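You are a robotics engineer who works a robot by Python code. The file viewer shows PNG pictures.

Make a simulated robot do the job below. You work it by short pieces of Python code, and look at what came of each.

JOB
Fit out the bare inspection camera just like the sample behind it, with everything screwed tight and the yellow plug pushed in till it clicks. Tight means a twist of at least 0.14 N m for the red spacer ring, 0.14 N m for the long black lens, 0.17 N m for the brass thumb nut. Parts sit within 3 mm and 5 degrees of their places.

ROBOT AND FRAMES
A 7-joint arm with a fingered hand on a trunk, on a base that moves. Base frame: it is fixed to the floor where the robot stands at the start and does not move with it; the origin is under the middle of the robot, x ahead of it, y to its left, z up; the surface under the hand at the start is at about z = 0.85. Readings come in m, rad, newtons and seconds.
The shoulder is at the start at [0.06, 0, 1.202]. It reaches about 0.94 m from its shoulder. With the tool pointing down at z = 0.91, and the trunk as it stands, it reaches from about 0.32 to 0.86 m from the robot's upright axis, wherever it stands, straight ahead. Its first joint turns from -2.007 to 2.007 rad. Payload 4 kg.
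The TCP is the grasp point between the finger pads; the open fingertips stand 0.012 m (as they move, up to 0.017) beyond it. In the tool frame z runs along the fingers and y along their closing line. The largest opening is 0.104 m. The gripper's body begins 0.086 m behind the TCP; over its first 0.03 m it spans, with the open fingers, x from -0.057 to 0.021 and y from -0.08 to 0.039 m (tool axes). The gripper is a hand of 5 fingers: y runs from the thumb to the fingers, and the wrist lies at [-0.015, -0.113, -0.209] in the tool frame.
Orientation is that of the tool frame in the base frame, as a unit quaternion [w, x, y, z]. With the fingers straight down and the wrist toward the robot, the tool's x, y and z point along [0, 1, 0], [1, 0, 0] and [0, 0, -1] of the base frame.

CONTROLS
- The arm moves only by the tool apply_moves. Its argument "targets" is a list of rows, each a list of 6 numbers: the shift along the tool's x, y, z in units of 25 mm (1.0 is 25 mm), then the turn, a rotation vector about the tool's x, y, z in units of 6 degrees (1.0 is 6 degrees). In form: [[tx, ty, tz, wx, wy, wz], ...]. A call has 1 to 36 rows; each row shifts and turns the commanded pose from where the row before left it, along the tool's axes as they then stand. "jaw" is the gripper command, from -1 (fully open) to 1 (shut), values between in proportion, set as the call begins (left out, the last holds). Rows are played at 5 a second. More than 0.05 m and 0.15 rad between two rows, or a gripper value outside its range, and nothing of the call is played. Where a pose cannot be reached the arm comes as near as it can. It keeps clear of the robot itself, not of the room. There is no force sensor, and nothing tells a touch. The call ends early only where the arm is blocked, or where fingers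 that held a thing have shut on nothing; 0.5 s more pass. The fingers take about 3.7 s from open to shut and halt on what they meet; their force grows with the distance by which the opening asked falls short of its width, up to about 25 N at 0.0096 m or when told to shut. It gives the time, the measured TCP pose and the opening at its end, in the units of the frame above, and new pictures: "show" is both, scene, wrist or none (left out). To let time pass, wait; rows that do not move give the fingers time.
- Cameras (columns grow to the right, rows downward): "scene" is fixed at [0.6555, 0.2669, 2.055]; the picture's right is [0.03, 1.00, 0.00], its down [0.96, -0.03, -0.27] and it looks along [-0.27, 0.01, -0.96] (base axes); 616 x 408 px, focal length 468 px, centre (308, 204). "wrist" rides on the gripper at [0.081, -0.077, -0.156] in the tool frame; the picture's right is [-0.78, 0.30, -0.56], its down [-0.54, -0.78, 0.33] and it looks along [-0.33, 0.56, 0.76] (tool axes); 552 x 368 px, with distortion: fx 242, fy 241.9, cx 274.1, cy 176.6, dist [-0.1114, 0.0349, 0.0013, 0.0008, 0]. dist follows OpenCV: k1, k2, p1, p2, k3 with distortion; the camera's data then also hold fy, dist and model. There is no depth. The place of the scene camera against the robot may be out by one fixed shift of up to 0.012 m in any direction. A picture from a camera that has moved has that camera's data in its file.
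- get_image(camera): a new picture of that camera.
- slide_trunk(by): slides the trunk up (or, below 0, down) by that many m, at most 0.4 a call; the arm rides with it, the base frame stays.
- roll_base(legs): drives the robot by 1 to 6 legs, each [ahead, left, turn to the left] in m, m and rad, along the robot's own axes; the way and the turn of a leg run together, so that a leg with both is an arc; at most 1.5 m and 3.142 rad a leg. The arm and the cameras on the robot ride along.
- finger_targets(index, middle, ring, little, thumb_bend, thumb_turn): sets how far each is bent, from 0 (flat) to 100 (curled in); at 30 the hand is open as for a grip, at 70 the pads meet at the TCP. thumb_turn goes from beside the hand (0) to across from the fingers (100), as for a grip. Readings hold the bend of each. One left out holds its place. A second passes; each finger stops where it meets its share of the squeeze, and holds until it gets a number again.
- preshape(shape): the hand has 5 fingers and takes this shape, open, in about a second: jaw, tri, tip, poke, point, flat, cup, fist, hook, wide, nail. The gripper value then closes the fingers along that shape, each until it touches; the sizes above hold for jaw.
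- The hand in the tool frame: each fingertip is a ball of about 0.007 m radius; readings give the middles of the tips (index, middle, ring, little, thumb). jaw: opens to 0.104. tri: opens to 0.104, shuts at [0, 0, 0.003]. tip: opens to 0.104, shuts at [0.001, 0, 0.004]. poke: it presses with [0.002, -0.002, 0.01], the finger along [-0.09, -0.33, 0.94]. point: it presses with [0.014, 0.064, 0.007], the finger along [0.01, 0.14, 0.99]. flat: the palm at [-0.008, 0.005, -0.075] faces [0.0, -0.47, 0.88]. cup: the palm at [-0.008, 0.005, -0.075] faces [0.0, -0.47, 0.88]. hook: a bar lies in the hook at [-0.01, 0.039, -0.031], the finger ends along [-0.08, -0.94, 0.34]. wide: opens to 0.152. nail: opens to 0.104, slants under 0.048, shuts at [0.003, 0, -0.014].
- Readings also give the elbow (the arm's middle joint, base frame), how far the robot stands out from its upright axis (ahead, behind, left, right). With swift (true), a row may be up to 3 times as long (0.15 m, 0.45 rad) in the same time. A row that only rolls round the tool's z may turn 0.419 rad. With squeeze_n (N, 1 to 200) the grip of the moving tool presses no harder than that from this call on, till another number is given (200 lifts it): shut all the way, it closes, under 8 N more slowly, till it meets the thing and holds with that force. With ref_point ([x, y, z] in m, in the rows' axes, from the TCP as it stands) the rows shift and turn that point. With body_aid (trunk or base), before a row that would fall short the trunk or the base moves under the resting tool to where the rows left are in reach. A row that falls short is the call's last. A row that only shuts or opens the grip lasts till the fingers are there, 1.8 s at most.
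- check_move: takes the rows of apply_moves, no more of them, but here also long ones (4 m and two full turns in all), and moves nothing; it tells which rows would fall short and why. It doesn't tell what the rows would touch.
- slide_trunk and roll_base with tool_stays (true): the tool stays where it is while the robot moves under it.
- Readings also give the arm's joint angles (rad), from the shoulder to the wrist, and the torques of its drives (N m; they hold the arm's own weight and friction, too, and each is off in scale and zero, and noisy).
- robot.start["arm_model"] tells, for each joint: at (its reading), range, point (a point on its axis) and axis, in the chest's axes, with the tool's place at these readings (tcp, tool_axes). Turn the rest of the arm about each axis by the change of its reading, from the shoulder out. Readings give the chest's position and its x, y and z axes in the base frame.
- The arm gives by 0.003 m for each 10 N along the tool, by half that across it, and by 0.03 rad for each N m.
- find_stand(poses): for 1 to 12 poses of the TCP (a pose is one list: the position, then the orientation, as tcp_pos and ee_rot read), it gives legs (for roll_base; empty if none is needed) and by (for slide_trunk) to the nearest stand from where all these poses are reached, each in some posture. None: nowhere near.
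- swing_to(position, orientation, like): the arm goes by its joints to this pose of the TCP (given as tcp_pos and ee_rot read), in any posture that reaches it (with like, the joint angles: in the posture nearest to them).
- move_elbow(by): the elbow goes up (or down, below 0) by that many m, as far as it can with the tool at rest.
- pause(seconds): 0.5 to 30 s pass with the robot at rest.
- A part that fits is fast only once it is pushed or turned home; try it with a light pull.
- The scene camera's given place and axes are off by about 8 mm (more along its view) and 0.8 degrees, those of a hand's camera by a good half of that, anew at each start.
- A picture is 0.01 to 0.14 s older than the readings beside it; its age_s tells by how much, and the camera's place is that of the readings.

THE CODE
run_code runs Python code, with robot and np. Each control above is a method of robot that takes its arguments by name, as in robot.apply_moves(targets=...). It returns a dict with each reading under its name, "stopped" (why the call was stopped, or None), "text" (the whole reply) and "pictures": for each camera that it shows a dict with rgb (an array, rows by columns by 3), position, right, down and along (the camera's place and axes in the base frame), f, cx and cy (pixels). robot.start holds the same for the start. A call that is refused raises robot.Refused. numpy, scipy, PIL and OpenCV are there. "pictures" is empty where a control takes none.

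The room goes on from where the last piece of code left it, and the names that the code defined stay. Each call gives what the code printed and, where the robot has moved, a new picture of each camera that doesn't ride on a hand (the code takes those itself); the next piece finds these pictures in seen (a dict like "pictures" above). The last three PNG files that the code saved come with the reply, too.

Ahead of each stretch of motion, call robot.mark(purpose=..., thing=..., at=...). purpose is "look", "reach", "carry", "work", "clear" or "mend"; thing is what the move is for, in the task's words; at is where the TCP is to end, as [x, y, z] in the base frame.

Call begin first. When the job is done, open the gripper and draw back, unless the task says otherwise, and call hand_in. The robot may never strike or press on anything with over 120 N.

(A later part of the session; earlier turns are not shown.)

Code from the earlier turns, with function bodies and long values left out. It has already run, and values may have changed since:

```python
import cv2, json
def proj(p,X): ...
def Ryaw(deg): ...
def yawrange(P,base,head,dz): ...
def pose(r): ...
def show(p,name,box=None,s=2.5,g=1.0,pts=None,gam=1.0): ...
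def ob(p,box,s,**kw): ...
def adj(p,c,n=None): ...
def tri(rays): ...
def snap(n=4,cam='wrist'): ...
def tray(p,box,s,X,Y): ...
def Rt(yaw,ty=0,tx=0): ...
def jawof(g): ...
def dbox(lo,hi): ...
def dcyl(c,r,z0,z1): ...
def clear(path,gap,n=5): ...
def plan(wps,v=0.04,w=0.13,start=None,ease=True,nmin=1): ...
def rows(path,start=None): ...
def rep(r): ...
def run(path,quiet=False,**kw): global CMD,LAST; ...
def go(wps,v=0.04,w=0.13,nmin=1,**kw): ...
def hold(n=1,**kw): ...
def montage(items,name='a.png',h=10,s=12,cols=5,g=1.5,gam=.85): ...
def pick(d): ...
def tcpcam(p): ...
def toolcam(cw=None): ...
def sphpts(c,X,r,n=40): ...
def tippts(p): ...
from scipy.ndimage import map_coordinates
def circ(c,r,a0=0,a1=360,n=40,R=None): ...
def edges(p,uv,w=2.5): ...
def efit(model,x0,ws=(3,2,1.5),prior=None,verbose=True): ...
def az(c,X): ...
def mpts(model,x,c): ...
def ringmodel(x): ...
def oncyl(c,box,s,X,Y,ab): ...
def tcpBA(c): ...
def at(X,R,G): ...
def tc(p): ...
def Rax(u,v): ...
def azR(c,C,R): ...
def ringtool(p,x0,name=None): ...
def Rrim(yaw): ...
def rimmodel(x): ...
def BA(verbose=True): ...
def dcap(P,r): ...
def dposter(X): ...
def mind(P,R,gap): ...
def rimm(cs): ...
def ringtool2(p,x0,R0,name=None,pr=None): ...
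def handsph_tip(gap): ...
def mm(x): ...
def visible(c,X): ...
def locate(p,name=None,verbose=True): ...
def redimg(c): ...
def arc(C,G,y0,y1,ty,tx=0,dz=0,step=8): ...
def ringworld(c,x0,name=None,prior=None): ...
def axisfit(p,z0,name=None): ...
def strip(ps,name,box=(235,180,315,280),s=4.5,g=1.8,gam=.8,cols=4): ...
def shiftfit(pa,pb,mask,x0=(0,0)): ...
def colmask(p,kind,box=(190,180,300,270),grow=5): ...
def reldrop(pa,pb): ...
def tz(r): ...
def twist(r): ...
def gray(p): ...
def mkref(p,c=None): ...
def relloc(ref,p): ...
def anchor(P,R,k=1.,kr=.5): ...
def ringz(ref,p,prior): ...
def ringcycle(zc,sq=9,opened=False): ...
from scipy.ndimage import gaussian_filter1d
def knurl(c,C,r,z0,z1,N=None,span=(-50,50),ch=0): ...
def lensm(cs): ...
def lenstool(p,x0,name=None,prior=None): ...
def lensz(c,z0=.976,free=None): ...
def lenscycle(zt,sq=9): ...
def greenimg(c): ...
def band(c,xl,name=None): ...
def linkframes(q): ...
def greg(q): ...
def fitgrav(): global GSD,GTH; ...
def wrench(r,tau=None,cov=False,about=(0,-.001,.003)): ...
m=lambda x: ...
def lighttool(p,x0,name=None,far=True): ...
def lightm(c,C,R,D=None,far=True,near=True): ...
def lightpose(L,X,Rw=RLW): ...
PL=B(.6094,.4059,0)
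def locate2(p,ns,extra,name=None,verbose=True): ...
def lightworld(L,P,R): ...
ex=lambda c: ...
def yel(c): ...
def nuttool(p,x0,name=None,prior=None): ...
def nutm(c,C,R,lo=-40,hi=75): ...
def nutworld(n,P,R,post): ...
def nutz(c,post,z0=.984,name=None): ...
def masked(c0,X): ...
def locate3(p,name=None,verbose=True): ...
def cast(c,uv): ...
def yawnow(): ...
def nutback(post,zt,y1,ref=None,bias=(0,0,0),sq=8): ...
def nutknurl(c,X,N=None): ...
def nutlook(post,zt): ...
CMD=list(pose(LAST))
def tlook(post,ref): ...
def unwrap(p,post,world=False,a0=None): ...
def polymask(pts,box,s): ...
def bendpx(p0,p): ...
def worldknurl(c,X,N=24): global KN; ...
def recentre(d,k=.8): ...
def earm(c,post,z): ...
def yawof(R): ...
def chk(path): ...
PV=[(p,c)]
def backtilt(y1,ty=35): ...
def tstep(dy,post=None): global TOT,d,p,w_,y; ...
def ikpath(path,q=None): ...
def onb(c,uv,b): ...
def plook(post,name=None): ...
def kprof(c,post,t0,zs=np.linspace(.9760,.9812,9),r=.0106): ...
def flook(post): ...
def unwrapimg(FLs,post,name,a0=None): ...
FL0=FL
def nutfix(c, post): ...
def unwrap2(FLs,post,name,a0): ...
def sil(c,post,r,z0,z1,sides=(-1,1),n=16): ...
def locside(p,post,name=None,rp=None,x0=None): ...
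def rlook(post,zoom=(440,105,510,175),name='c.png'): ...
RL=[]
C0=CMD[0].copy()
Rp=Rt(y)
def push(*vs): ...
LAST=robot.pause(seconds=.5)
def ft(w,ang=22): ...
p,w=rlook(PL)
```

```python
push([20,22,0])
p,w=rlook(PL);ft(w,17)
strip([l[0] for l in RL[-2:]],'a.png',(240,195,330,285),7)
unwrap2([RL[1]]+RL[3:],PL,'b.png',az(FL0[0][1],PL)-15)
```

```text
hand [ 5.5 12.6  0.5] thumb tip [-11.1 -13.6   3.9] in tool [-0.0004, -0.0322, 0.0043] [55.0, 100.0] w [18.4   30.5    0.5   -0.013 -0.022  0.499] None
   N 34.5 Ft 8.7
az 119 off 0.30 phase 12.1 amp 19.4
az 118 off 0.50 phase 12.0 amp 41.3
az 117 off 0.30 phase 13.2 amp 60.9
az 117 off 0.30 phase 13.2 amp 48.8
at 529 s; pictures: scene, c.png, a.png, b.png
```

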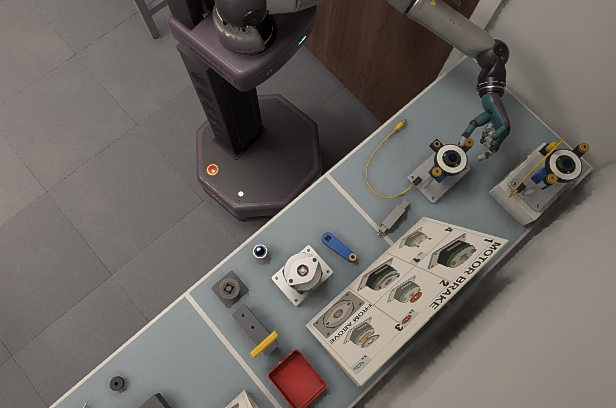

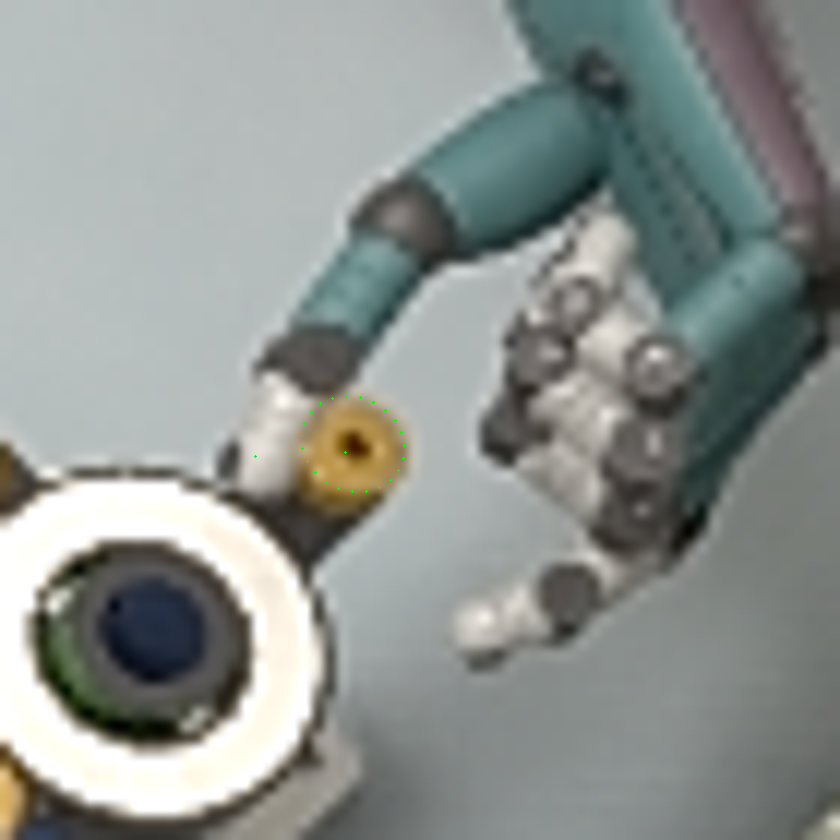

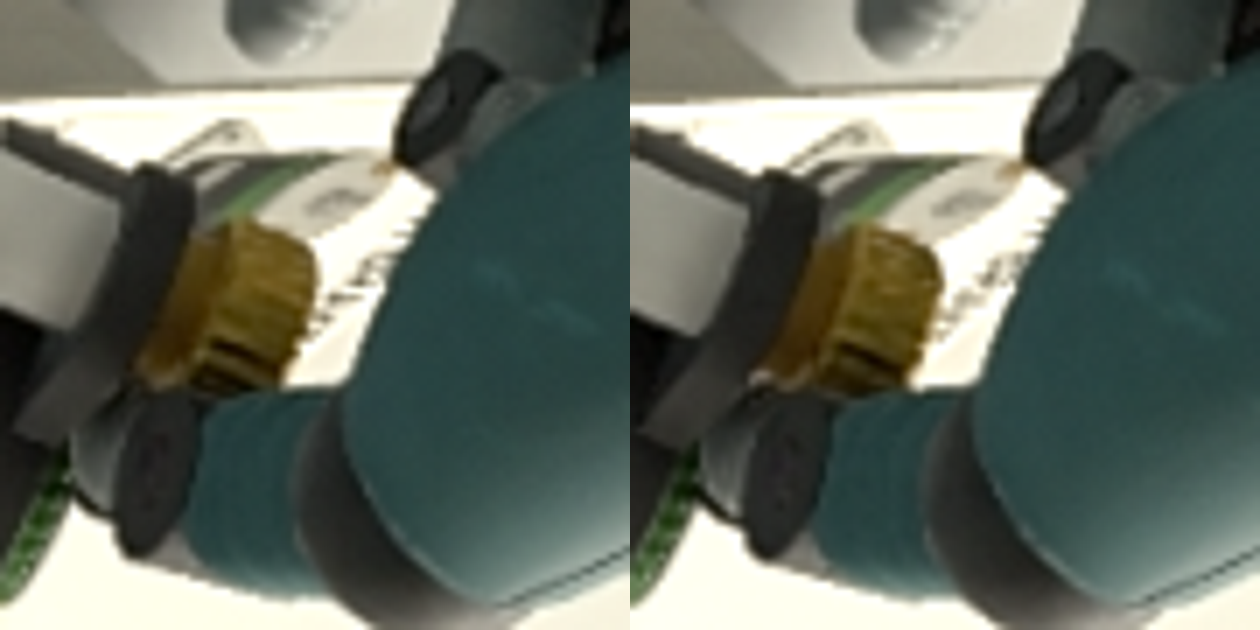

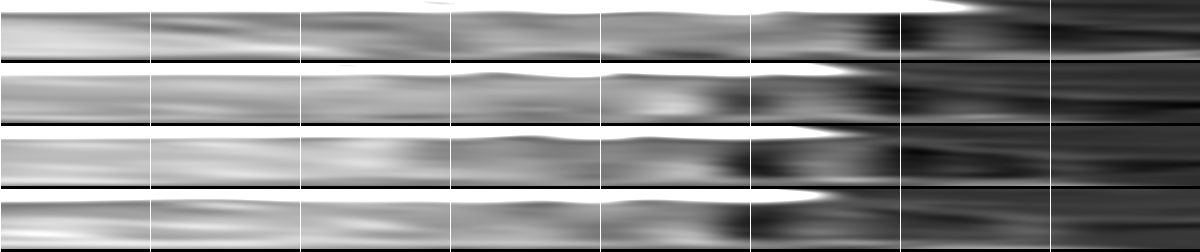

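```python
LAST=robot.pause(seconds=1)
p,w=rlook(PL);ft(w,17)
ims=[]
for l in RL[3:]:
    s=l[3];ims.append(cv2.resize(np.clip(np.asarray(s['rgb'],float)[125:152,455:480]*1.4,0,255).astype(np.uint8),None,fx=14,fy=14,interpolation=cv2.INTER_CUBIC))
cv2.imwrite('a.png',np.hstack(ims)[...,::-1])
for l in RL: print(l[2]['clock'],(Rp.T@(np.array(l[2]['tcp_pos'])-C0)*1000).round(1),l[2]['joint torques'])
```

```text
hand [ 7.1 12.8  0.7] thumb tip [ -9.9 -14.1   3.6] in tool [-0.001, -0.0329, 0.0046] [53.0, 100.0] w [18.5   30.7    1.     0.063 -0.016  0.657] None
   N 34.8 Ft 8.7
523.3 [-0.6  0.8  0.5] [-0.76, -18.32, -6.67, 2.01, -1.08, 0.09, 0.06]
524.7 [ 1.4 11.   1.7] [-0.79, -18.8, -7.39, 0.36, -1.1, -0.82, 0.19]
525.8 [ 1.2 17.5  1.8] [-1.61, -21.62, -9.22, -3.16, -1.4, -3.66, 0.48]
527.5 [ 1.4 13.1  1.6] [-1.59, -22.32, -10.91, -5.59, -1.79, -5.86, 0.63]
528.2 [ 3.9 14.1  1.5] [-4.41, -24.52, -11.9, -8.56, -1.95, -6.79, 0.77]
528.7 [ 5.2 13.9  1.5] [-4.47, -24.62, -11.68, -9.62, -1.79, -7.14, 0.88]
529.7 [ 6.9 15.   1.9] [-4.27, -24.34, -11.62, -9.53, -1.62, -7.09, 0.85]
at 530 s; pictures: scene, c.png, a.png
```

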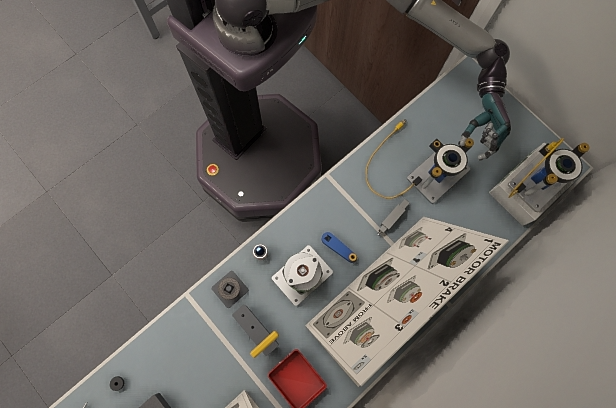

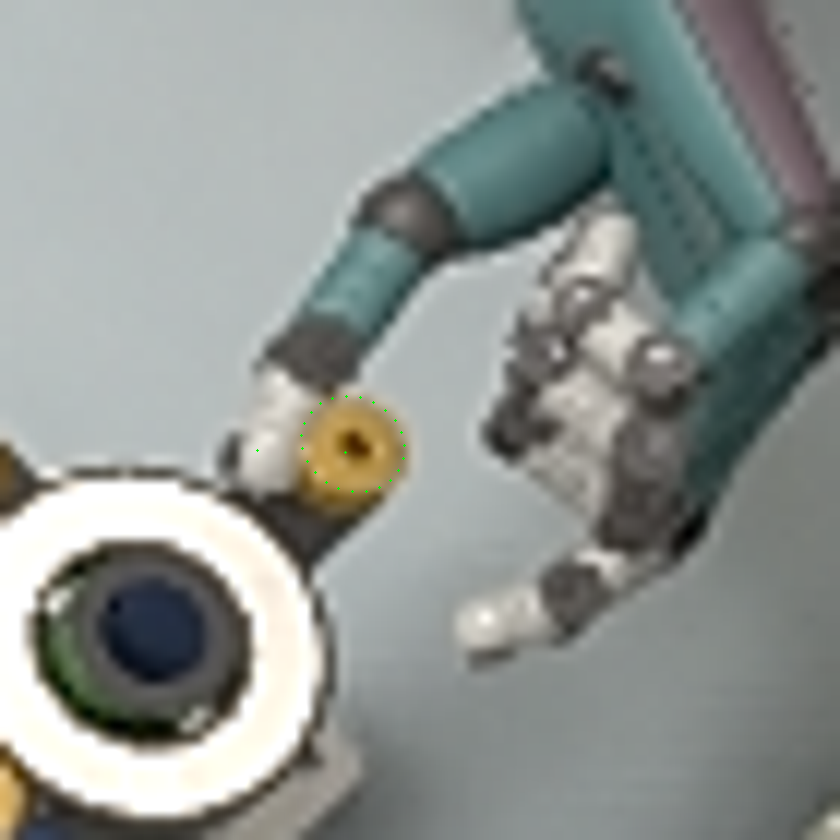

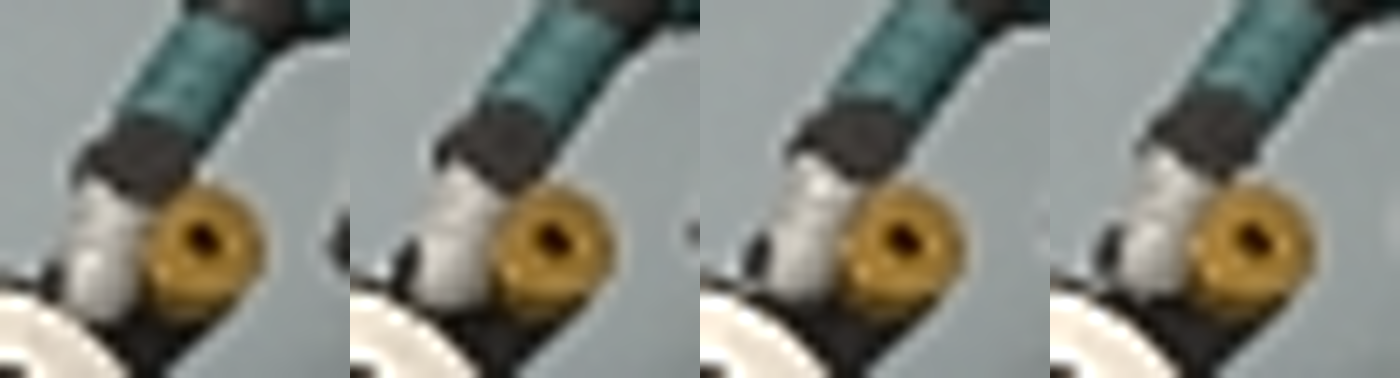

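```python
push([13,16,0],[7,9,0],[3,3,0],[0,2,0],[-2.5,3,0],[-2.5,3,0])
p,w=rlook(PL);ft(w,17);print((Rp.T@(np.array(LAST['tcp_pos'])-C0)*1000).round(1))
strip([RL[0][0],p],'a.png',(240,185,330,275),7)
unwrap2([RL[0],RL[-1]],PL,'b.png',az(FL0[0][1],PL)-15)
```

```text
hand [-4.7  1.5  0.2] thumb tip [-18.7  -8.5   4.6] in tool [0.0012, -0.016, 0.002] [60.0, 100.0] w [1.3   7.2   0.4   0.109 0.001 0.556] None
   N 7.3 Ft -0.9
[-5.   1.9  1.2]
az 122 off 0.20 phase 5.8 amp 37.7
az 122 off 0.30 phase 5.4 amp 26.2
at 531 s; pictures: scene, c.png, a.png, b.png
```

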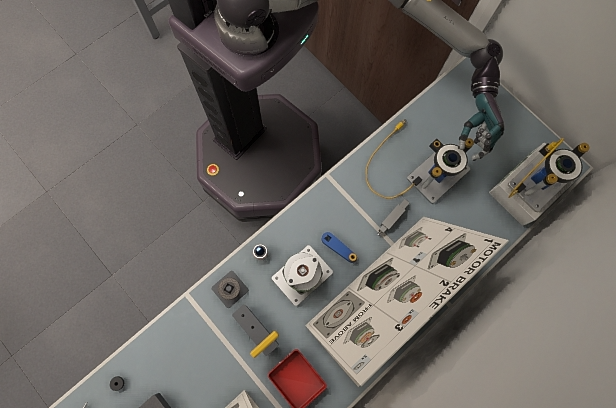

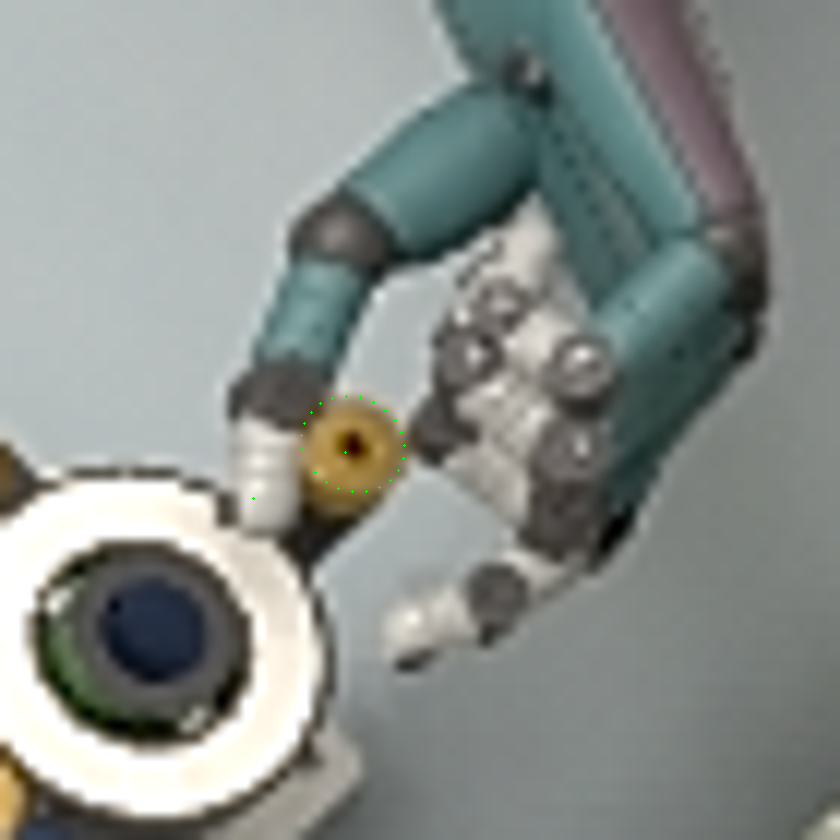

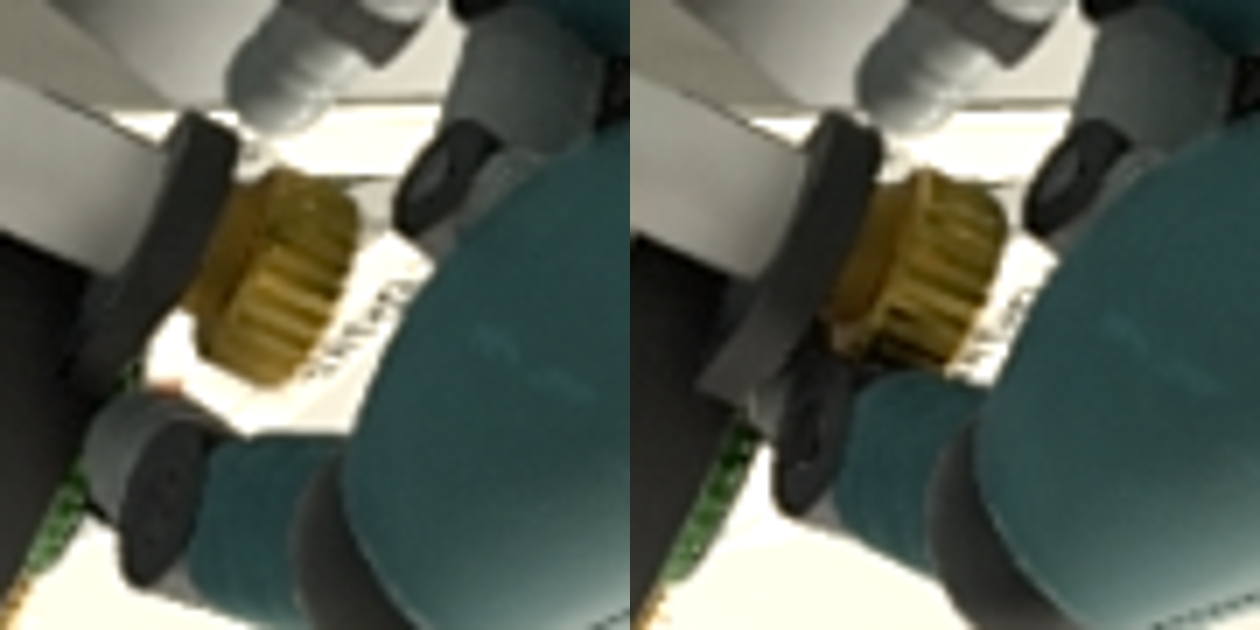

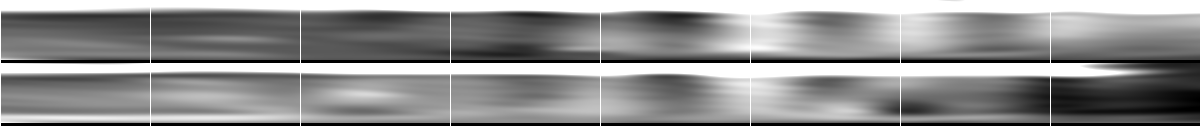

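```python
def hx(r): return (Rp.T@(np.array(r['tcp_pos'])-C0)*1000).round(1)
def tell(r,ang=18): w=wrench(r);print(r['clock'],hx(r),r['fingertips'][4],r['bend'][4:],w[:3],r['stopped']);ft(w,ang)
r1=push([2,13,0],[7,22,0],[24,23,0]);h=hx(r1)
r2=push([h[0]+6,14,0],[h[0]+2,7,0])
tell(r1);tell(r2)
p,w=rlook(PL);ft(w,22)
strip([RL[-2][0],p],'a.png',(240,185,330,275),7)
unwrap2([RL[0],RL[1],RL[4],RL[-2],RL[-1]],PL,'b.png',az(FL0[0][1],PL)-15)
```

```text
532.7 [25.  18.5  2. ] [-0.0004, -0.0365, 0.0041] [45.0, 100.0] [-3.5 14.5  0.2] None
   N 12.7 Ft -7.8
533.9 [29.7  3.3  0.6] [0.0023, -0.0169, 0.0026] [60.0, 100.0] [-6.4 10.5 -1.3] None
   N 8.0 Ft -9.3
hand [29.3  2.1  0.2] thumb tip [15.1 -8.8  5.8] in tool [0.0023, -0.0169, 0.0026] [60.0, 100.0] w [-6.4   10.6   -1.3   -0.106  0.021 -0.24 ] None
   N 7.4 Ft -9.9
az 122 off 0.20 phase 5.8 amp 37.7
az 119 off 0.30 phase 12.1 amp 19.4
az 117 off 0.30 phase 13.2 amp 60.9
az 122 off 0.30 phase 5.4 amp 26.2
az 117 off -0.50 phase 2.6 amp 25.2
at 534 s; pictures: scene, c.png, a.png, b.png
```

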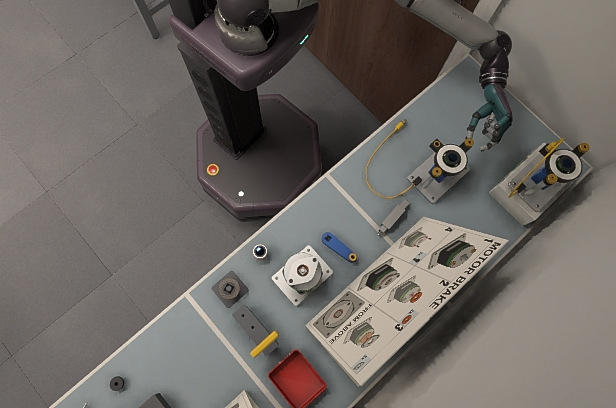

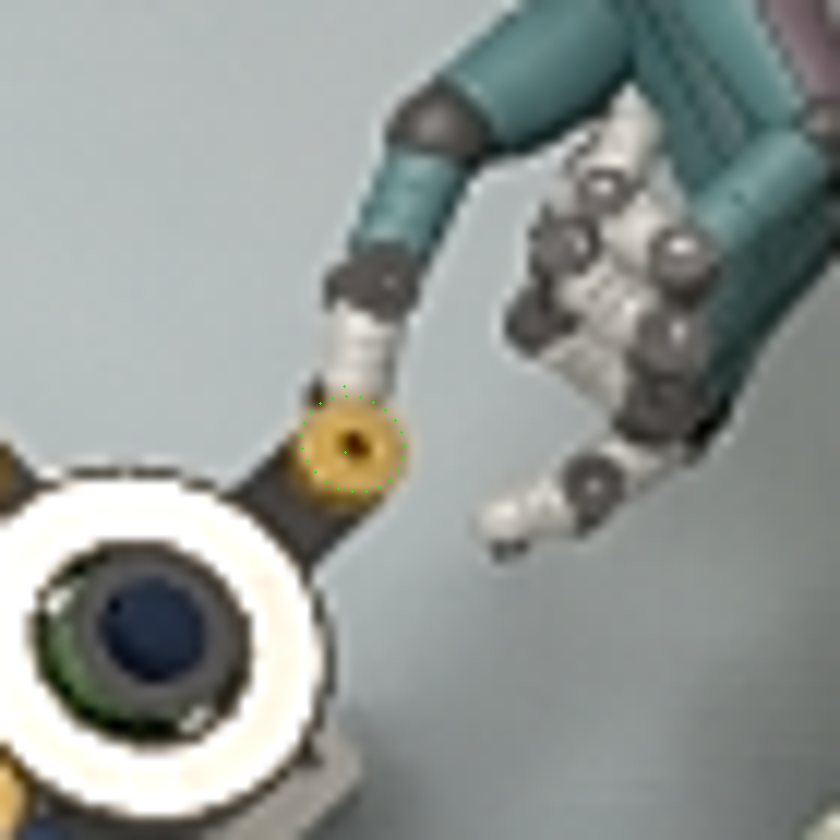

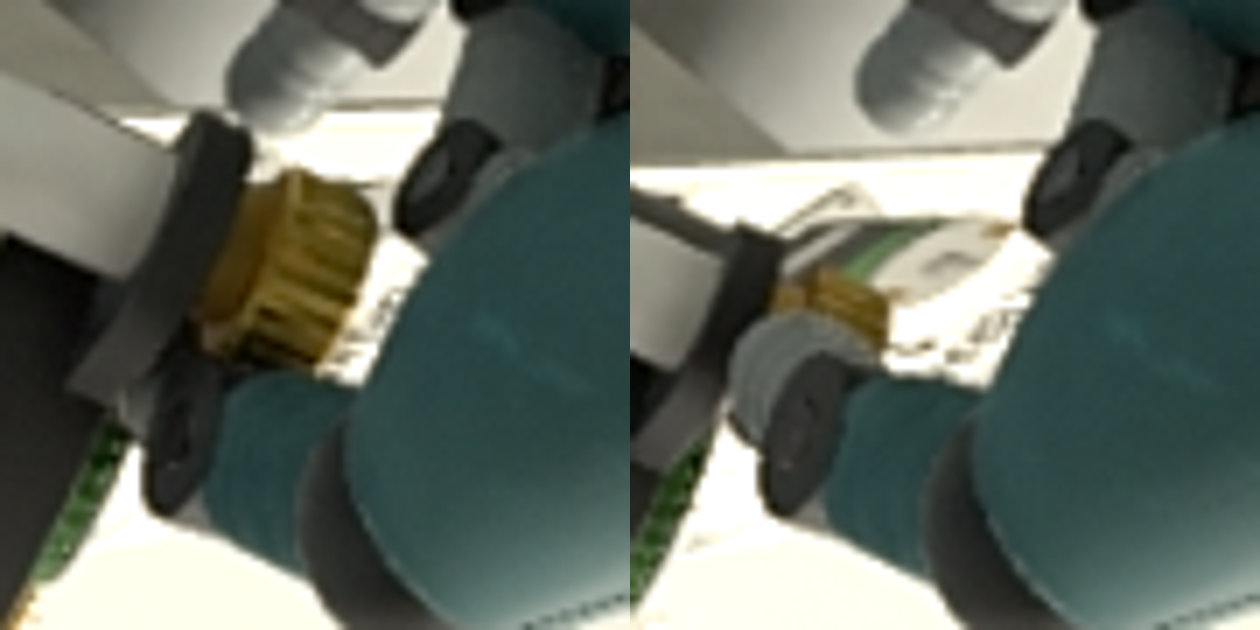

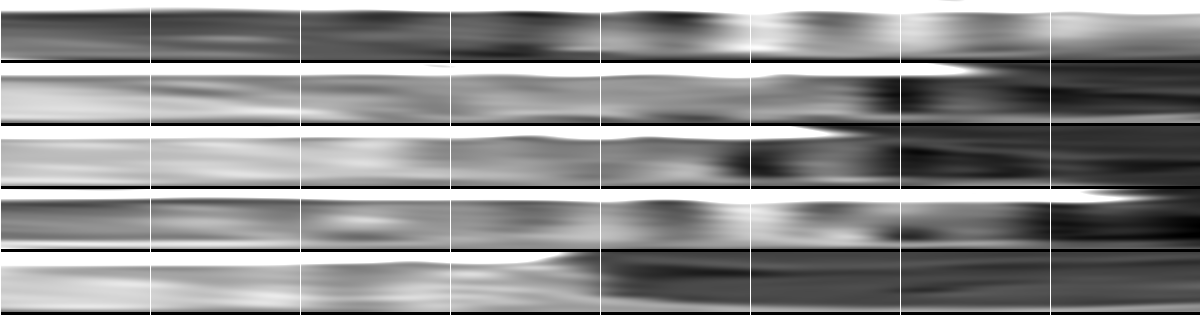

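```python
robot.mark(purpose='mend',thing='brass thumb nut',at=[float(v) for v in PL+[0,0,.982]])
GT=np.array(LAST['fingertips'][4]);T0=CMD[0]+CMD[1]@GT
pth=[at(T0+Rp@np.array(v)/1000,Rt(8,t_),GT) for v,t_ in(([4,-6,0],72),([8,-9,-1],65),([10,-10,-3],57),([11,-10,-5],49))]
run(pth);print(wrench(LAST),LAST['bend'])
p=snap(5);c=locside(p,PL);PS=(p,c)
s=snap(4,'scene');show(s,'c.png',(440,105,510,175),10,1.5,gam=.8)
show(p,'a.png',(240,185,330,275),10,1.6,gam=.8)
```

```text
t 535.4 stop None tcpB [0.6095 0.4291 0.9816] err mm [ 0.6 -1.2 -0.7] rot deg [-0.19 -0.09 -0.36] gap 0.0357
   tips [[0.001, 0.025, 0.0027], [-0.0094, -0.0036, -0.0469], [-0.0002, -0.0244, 0.003]] q [-1.253, 1.58, -1.358, 1.21, 0.487, 0.852, 0.26] tau [-0.88, -18.6, -7.47, -0.15, -0.72, -0.35, 0.03] cz 1.2042
[ 0.1   -0.4   -0.3   -0.012  0.025 -0.057] [56.0, 93.0, 95.0, 96.0, 58.0, 100.0]
at 535 s; pictures: scene, c.png, a.png
```

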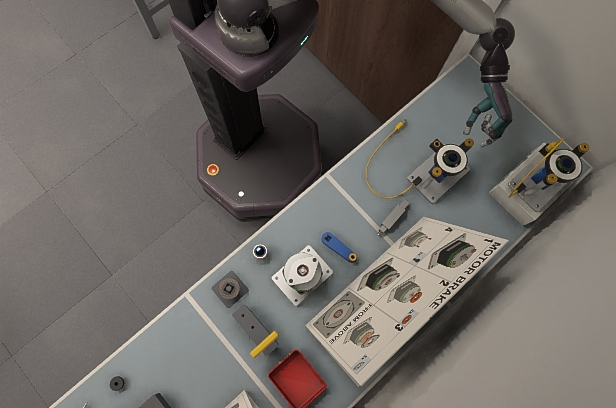

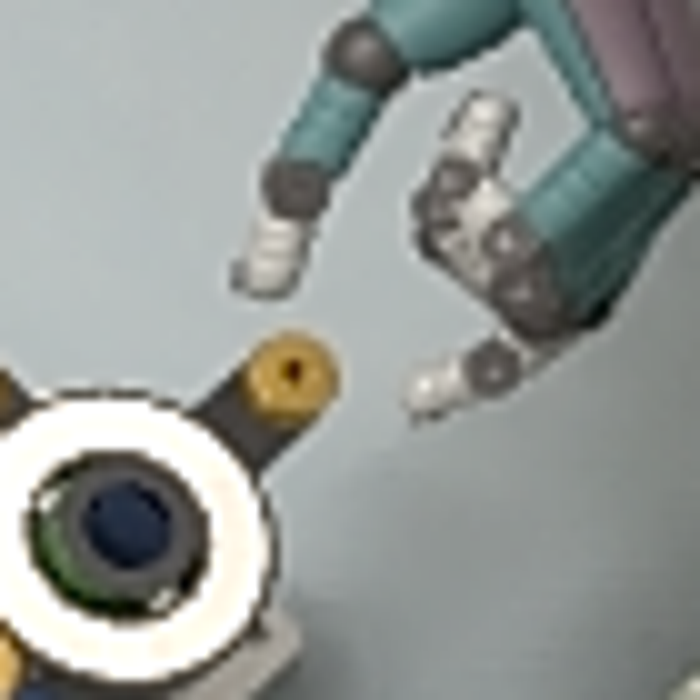

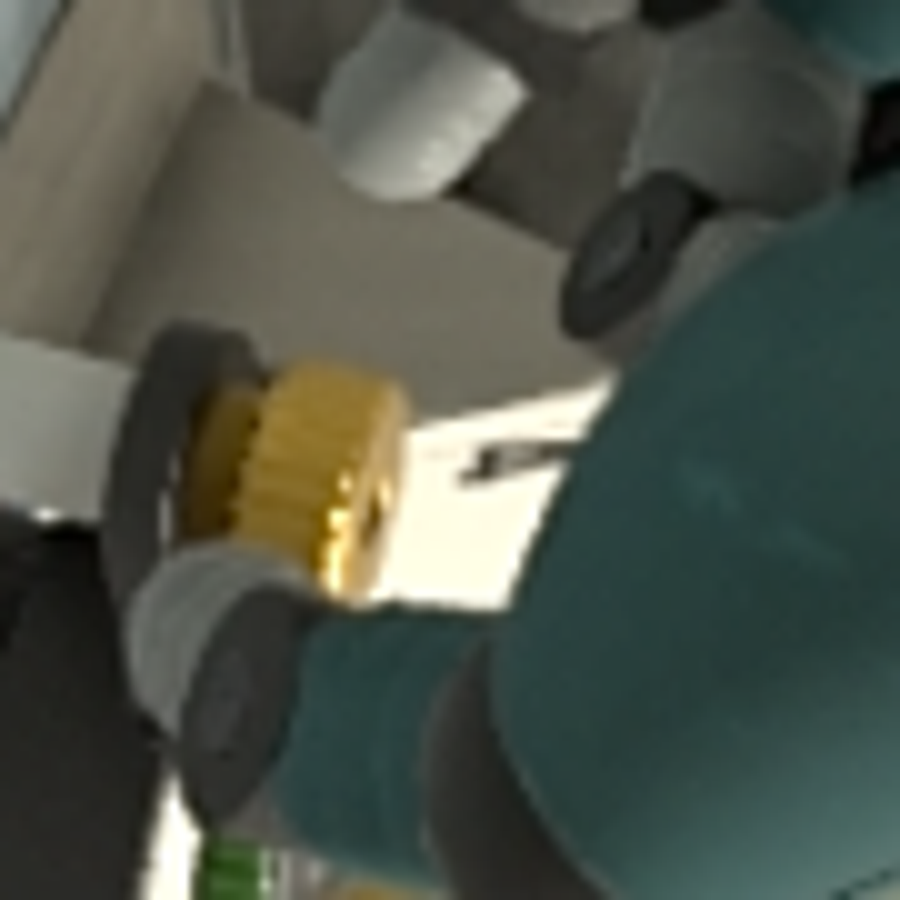

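```python
P,R=tcpBA(c);anchor(P,R,1,.5)
GV=np.array([0,.0005,.0036]);NC=PL+[0,0,.9790];y=-5;TY=0
pth=plan([at(NC+Rp@np.array([.016,0,-.018]),Rt(4,35),GV),at(NC+[0,0,.028],Rt(y),GV)],v=.012,w=.13);print(ikpath(pth+arc(NC,GV,y,-70,0,step=20)).round(2)[len(pth)-1:])
run(pth,quiet=True)
LAST=robot.preshape(shape='tri')
run([tuple(CMD)]*8+plan([at(NC+[0,0,.012],Rt(y),GV)],v=.005),jaw=jawof(.034),squeeze_n=200)
p=snap(4);c,P,R=locate3(p,'b.png');print(LAST['fingertips'],LAST['bend'])
print('nut in tool',(R.T@(PL+[0,0,.9786]-P)*1000).round(1))
show(p,'a.png',(240,175,330,275),9,1.6,gam=.8,pts=tippts(p))
```

```text
[[-1.06  1.02 -1.    1.61  0.96  0.43  0.01]
 [-1.1   1.16 -1.08  1.57  0.96  0.48  0.23]
 [-1.17  1.33 -1.26  1.47  0.91  0.73  0.64]
 [-1.15  1.44 -1.37  1.34  0.86  0.98  0.99]
 [-1.09  1.5  -1.42  1.18  0.83  1.23  1.29]
 [-1.05  1.51 -1.44  1.1   0.82  1.35  1.43]]
t 542.9 stop None tcpB [0.6095 0.4054 0.996 ] err mm [ 0.6 -0.5  1.4] rot deg [-0.11 -0.04 -0.14] gap 0.0355
   tips [[0.0092, 0.0236, 0.0041], [-0.0091, 0.0236, 0.004], [0.0003, -0.0249, 0.0028]] q [-1.035, 1.03, -0.969, 1.609, 0.956, 0.393, 0.003] tau [-0.34, -15.1, -5.31, -5.08, 0.07, -0.96, 0.09] cz 1.2022
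   off cmd mm [ 0.7 -1.2  1.5] [-0.03 -0.15 -0.12]
[[0.0092, 0.0236, 0.0041], [-0.0091, 0.0236, 0.004], [-0.0257, -0.0075, -0.0551], [-0.0356, -0.0084, -0.0617], [0.0003, -0.0249, 0.0028]] [57.0, 57.0, 95.0, 96.0, 56.0, 100.0]
nut in tool [ 1.1 -0.3 17.4]
at 543 s; pictures: scene, b.png, a.png
```

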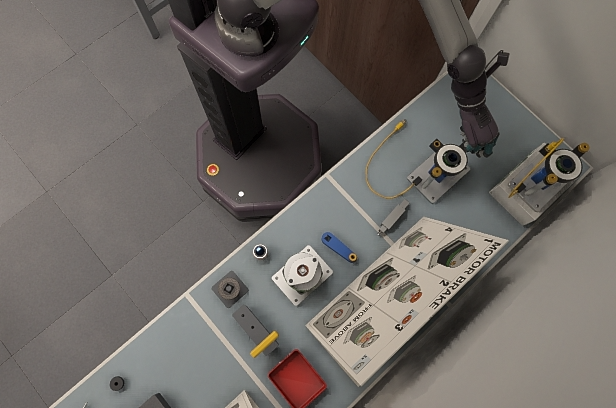

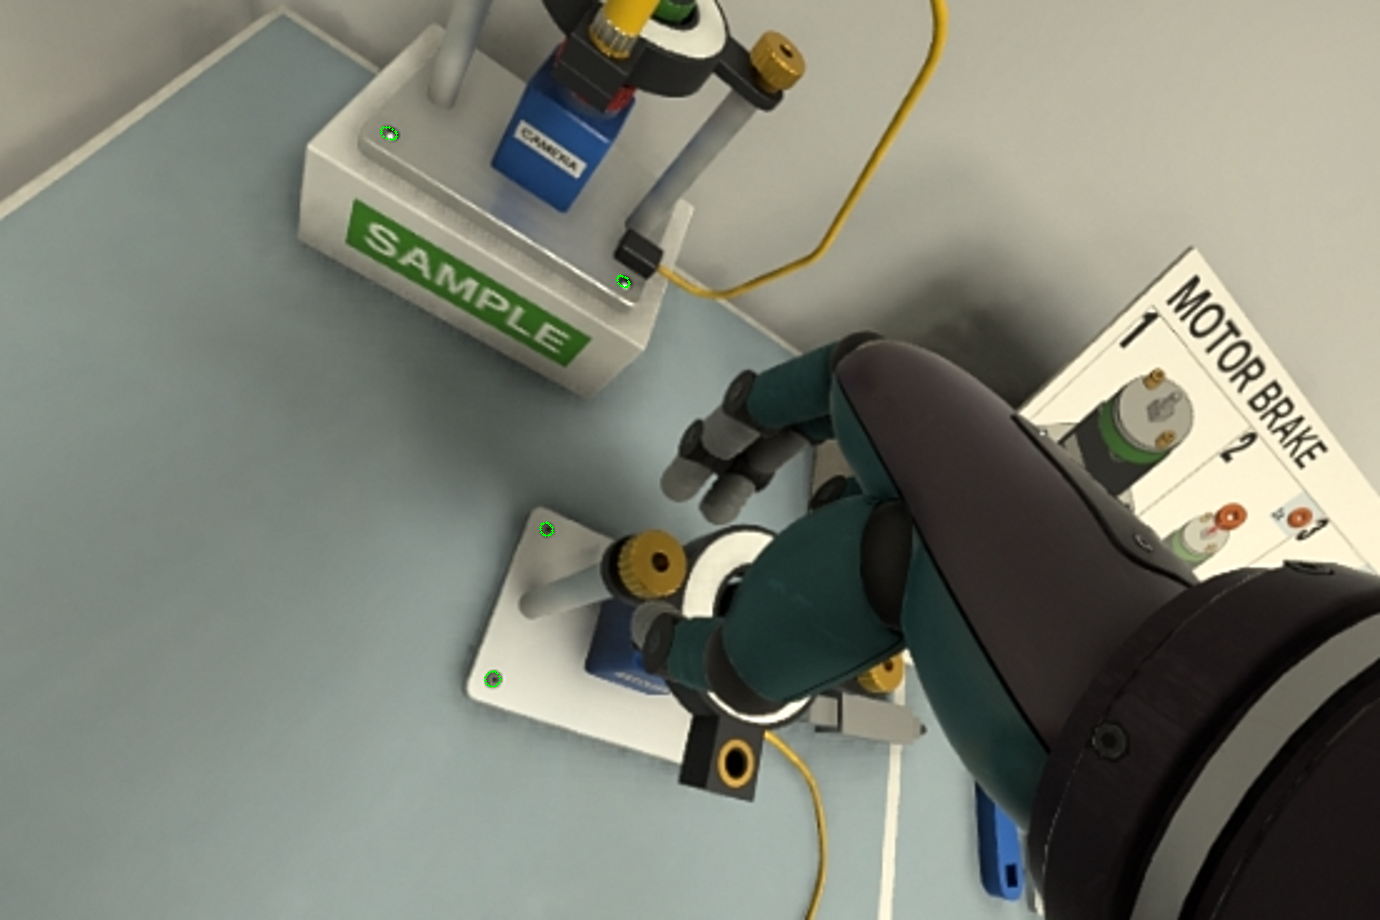

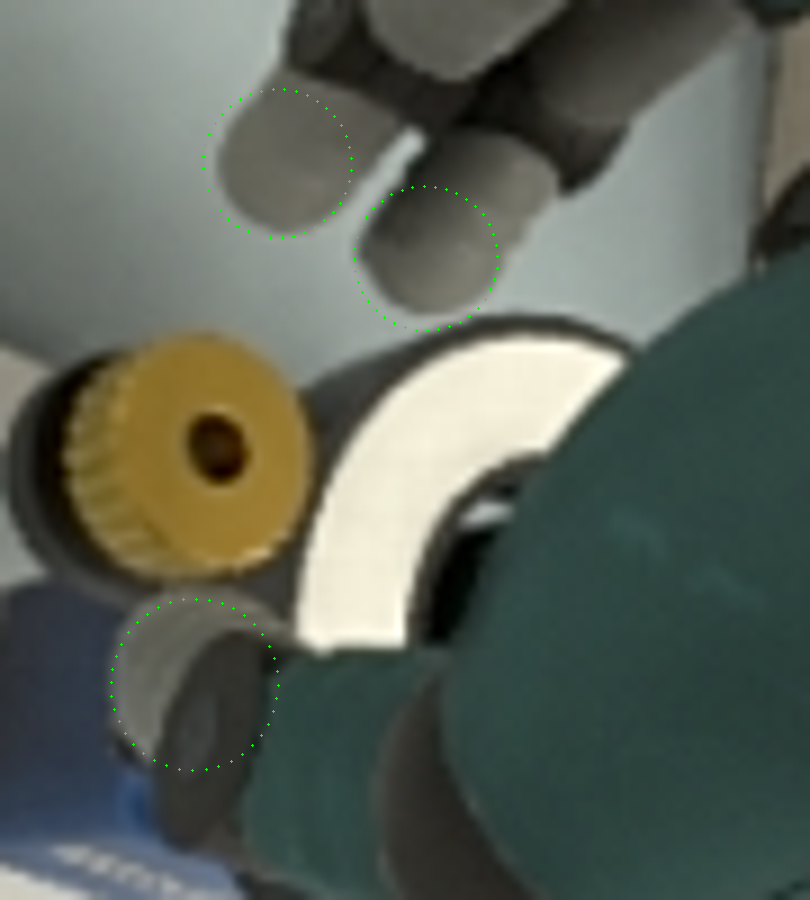

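```python
PV.append((p,c))
anchor(P,R,.8,.5)
robot.mark(purpose='work',thing='brass thumb nut',at=[float(v) for v in PL+[0,0,.982]])
run([at(NC+[0,0,z],Rt(yy),GV) for z,yy in((.008,-6),(.004,-7.5),(.001,-9),(0,-10))],quiet=True);y=-10
VL=[]
import io,contextlib
def vlook(post):
    p=snap(5);c=locate3(p,verbose=False)[0];P,R=tcpBA(c)
    with contextlib.redirect_stdout(io.StringIO()): X=nutz(c,post,.9824)
    n=R.T@(X-[0,0,.004]-P);w=wrench(LAST,about=n);VL.append((p,c,LAST,X))
    print(LAST['clock'],'yaw %.1f'%yawof(R),'nut',(n*1000).round(1),'tips',[((np.array(LAST['fingertips'][i])-n)*1000).round(1).tolist() for i in(0,1,4)],[LAST['bend'][i] for i in(0,1,4,5)],w[[0,1,2,5]]);return p,n,w
def unwrap3(Ls,name,a0):
    t=np.arange(a0-80,a0+50,.1);rows_=[]
    for p_,c_,r_,X in Ls:
        im=[]
        for z in np.linspace(.001,-.0105,60):
            uv=proj(c_,circ(X+[0,0,z],.0108,t[0],t[-1],len(t)));im.append(map_coordinates(np.asarray(p_['rgb'],float)[...,0],[uv[:,1],uv[:,0]],order=3))
        im=np.array(im);I=np.log(im[15:45].mean(0).clip(1));I=I-gaussian_filter1d(I,70);a=az(c_,X);w=np.clip(1-((((t-a+180)%360-180)+12)/42)**2,0,1)
        z=(np.exp(-24j*np.radians(t))*w)@I
        print('az %.0f phase %.1f amp %.1f'%(a,(-np.degrees(np.angle(z))/24)%15,abs(z)))
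        m=(im[15:45]*w).sum()/w.sum()/30;rows_+=[np.clip((im-m)*4+128,0,255),np.zeros((3,len(t)))]
    I=np.vstack(rows_);I[:,::150]=255;cv2.imwrite(name,I.astype(np.uint8))
p,n,w=vlook(PL)
CMD[0]=CMD[0]-.8*(Rt(y)@(n-GV-[0,0,.0004]))
run([at(NC,Rt(y),GV)]*14,jaw=1,quiet=True)
p,n,w=vlook(PL)
strip([l[0] for l in VL],'a.png',(240,175,320,270),8);A0=az(VL[0][1],PL);unwrap3(VL,'b.png',A0)
```

```text
544.3 yaw -9.7 nut [-0.4  0.6  2.2] tips [[9.6, 23.0, 1.9], [-8.7, 23.0, 1.8], [0.7, -25.5, 0.6]] [57.0, 57.0, 56.0, 100.0] [-0.7   -1.3   -0.9    0.088]
547.3 yaw -9.8 nut [-0.5  0.2  4.5] tips [[9.5, 12.1, -0.5], [-8.1, 12.8, -1.5], [0.3, -14.8, -1.1]] [66.0, 66.0, 63.0, 100.0] [-1.7  -0.3  -0.8  -0.01]
az 124 phase 5.2 amp 23.5
az 124 phase 4.4 amp 14.8
at 547 s; pictures: scene, a.png, b.png
```

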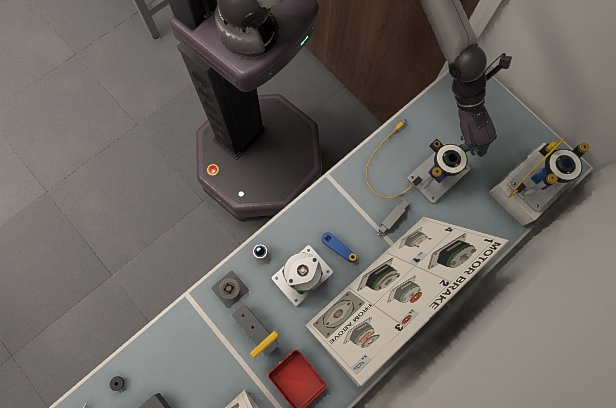

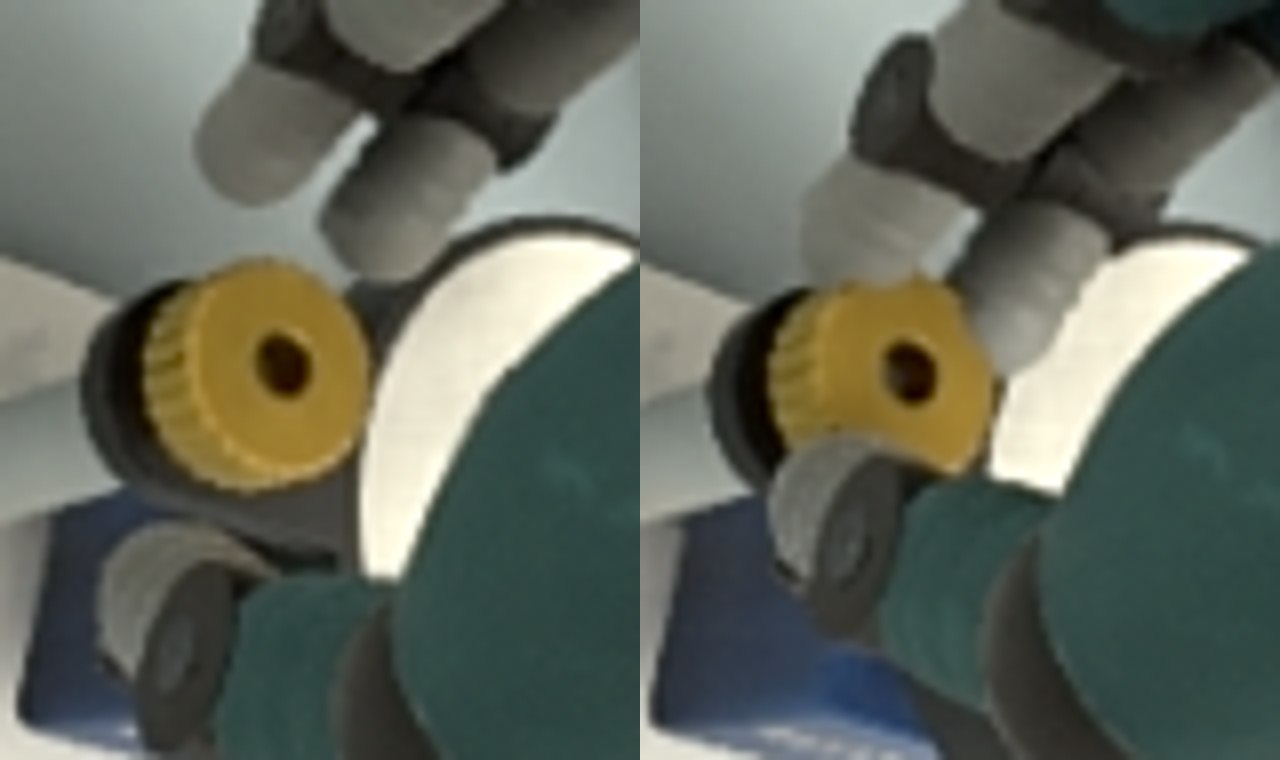

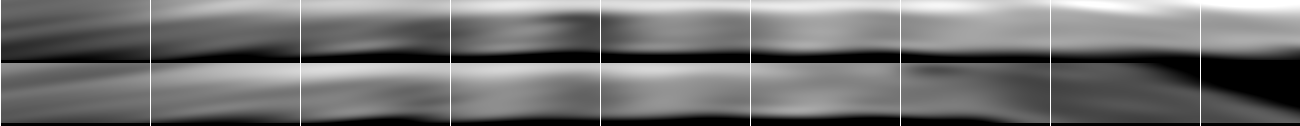

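```python
for k in range(3):
    run(arc(NC,GV,y,y-8,0,step=8.1),quiet=True);y-=8
    p,n,w=vlook(PL)
    if LAST['stopped'] or abs(LAST['fingertips'][4][0])>.006: break
strip([l[0] for l in VL[-3:]],'a.png',(240,175,320,270),6);unwrap3(VL,'b.png',A0)
```

```text
548.1 yaw -17.8 nut [-1.8  0.7  5.3] tips [[10.3, 9.9, -1.5], [-6.8, 12.3, -2.3], [-0.1, -15.8, -3.3]] [67.0, 66.0, 63.0, 100.0] [-2.7   -0.6   -1.8    0.132]
549.1 yaw -25.9 nut [-0.6  0.9  4.9] tips [[11.4, 8.3, -1.4], [-7.2, 12.7, -0.6], [-1.3, -16.0, -2.9]] [68.0, 66.0, 63.0, 100.0] [-2.2  -1.4  -1.4   0.12]
549.8 yaw -34.0 nut [-0.8  1.   5. ] tips [[12.4, 7.9, -2.7], [-4.9, 12.8, -0.9], [-3.1, -15.7, -2.6]] [69.0, 65.0, 63.0, 100.0] [ 0.5   -0.5   -1.2    0.196]
az 124 phase 5.2 amp 23.5
az 124 phase 4.4 amp 14.8
az 116 phase 4.7 amp 18.3
az 108 phase 4.9 amp 26.9
az 100 phase 4.3 amp 21.0
at 550 s; pictures: scene, a.png, b.png
```

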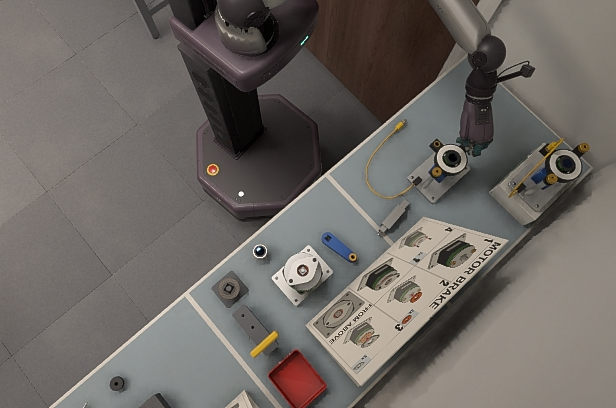

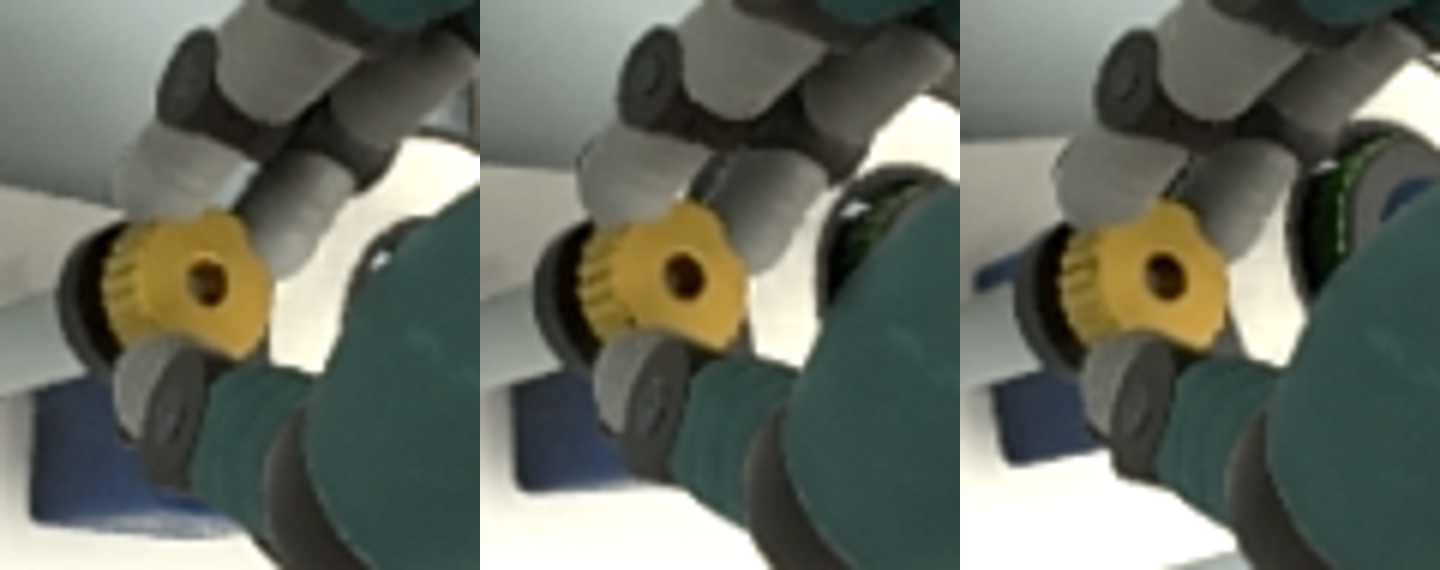

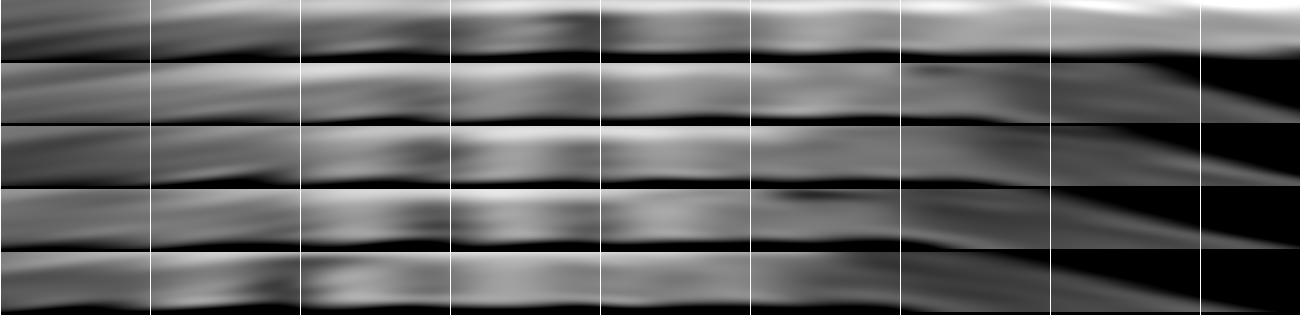

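```python
def ftg(**kw):
    global LAST
    LAST=robot.finger_targets(**kw)
    if LAST['stopped']: print(LAST['text'])
NC=NC-[0,0,.0012]
run([at(NC,Rt(y),GV)],quiet=True)
ftg(index=62,middle=75,thumb_bend=73)
p,n,w=vlook(PL)
ftg(thumb_turn=97)
p,n,w=vlook(PL)
strip([l[0] for l in VL[-3:]],'a.png',(240,175,320,270),6);unwrap3(VL[2:],'b.png',A0)
```

```text
551.3 yaw -33.9 nut [1.8 2.3 4.9] tips [[9.9, 15.7, -1.8], [-13.0, 7.6, -2.3], [-1.8, -16.4, -0.4]] [62.0, 70.0, 70.0, 100.0] [6.9   3.7   2.6   0.047]
552.9 yaw -34.0 nut [-0.7  2.1  4. ] tips [[12.8, 14.3, -1.4], [-13.7, 5.5, -3.9], [11.1, -12.6, 0.9]] [63.0, 71.0, 70.0, 97.0] [ 1.1    1.2   -1.2   -0.003]
az 116 phase 4.7 amp 18.3
az 108 phase 4.9 amp 26.9
az 100 phase 4.3 amp 21.0
az 100 phase 5.2 amp 20.6
az 100 phase 12.3 amp 4.1
at 553 s; pictures: scene, a.png, b.png
```

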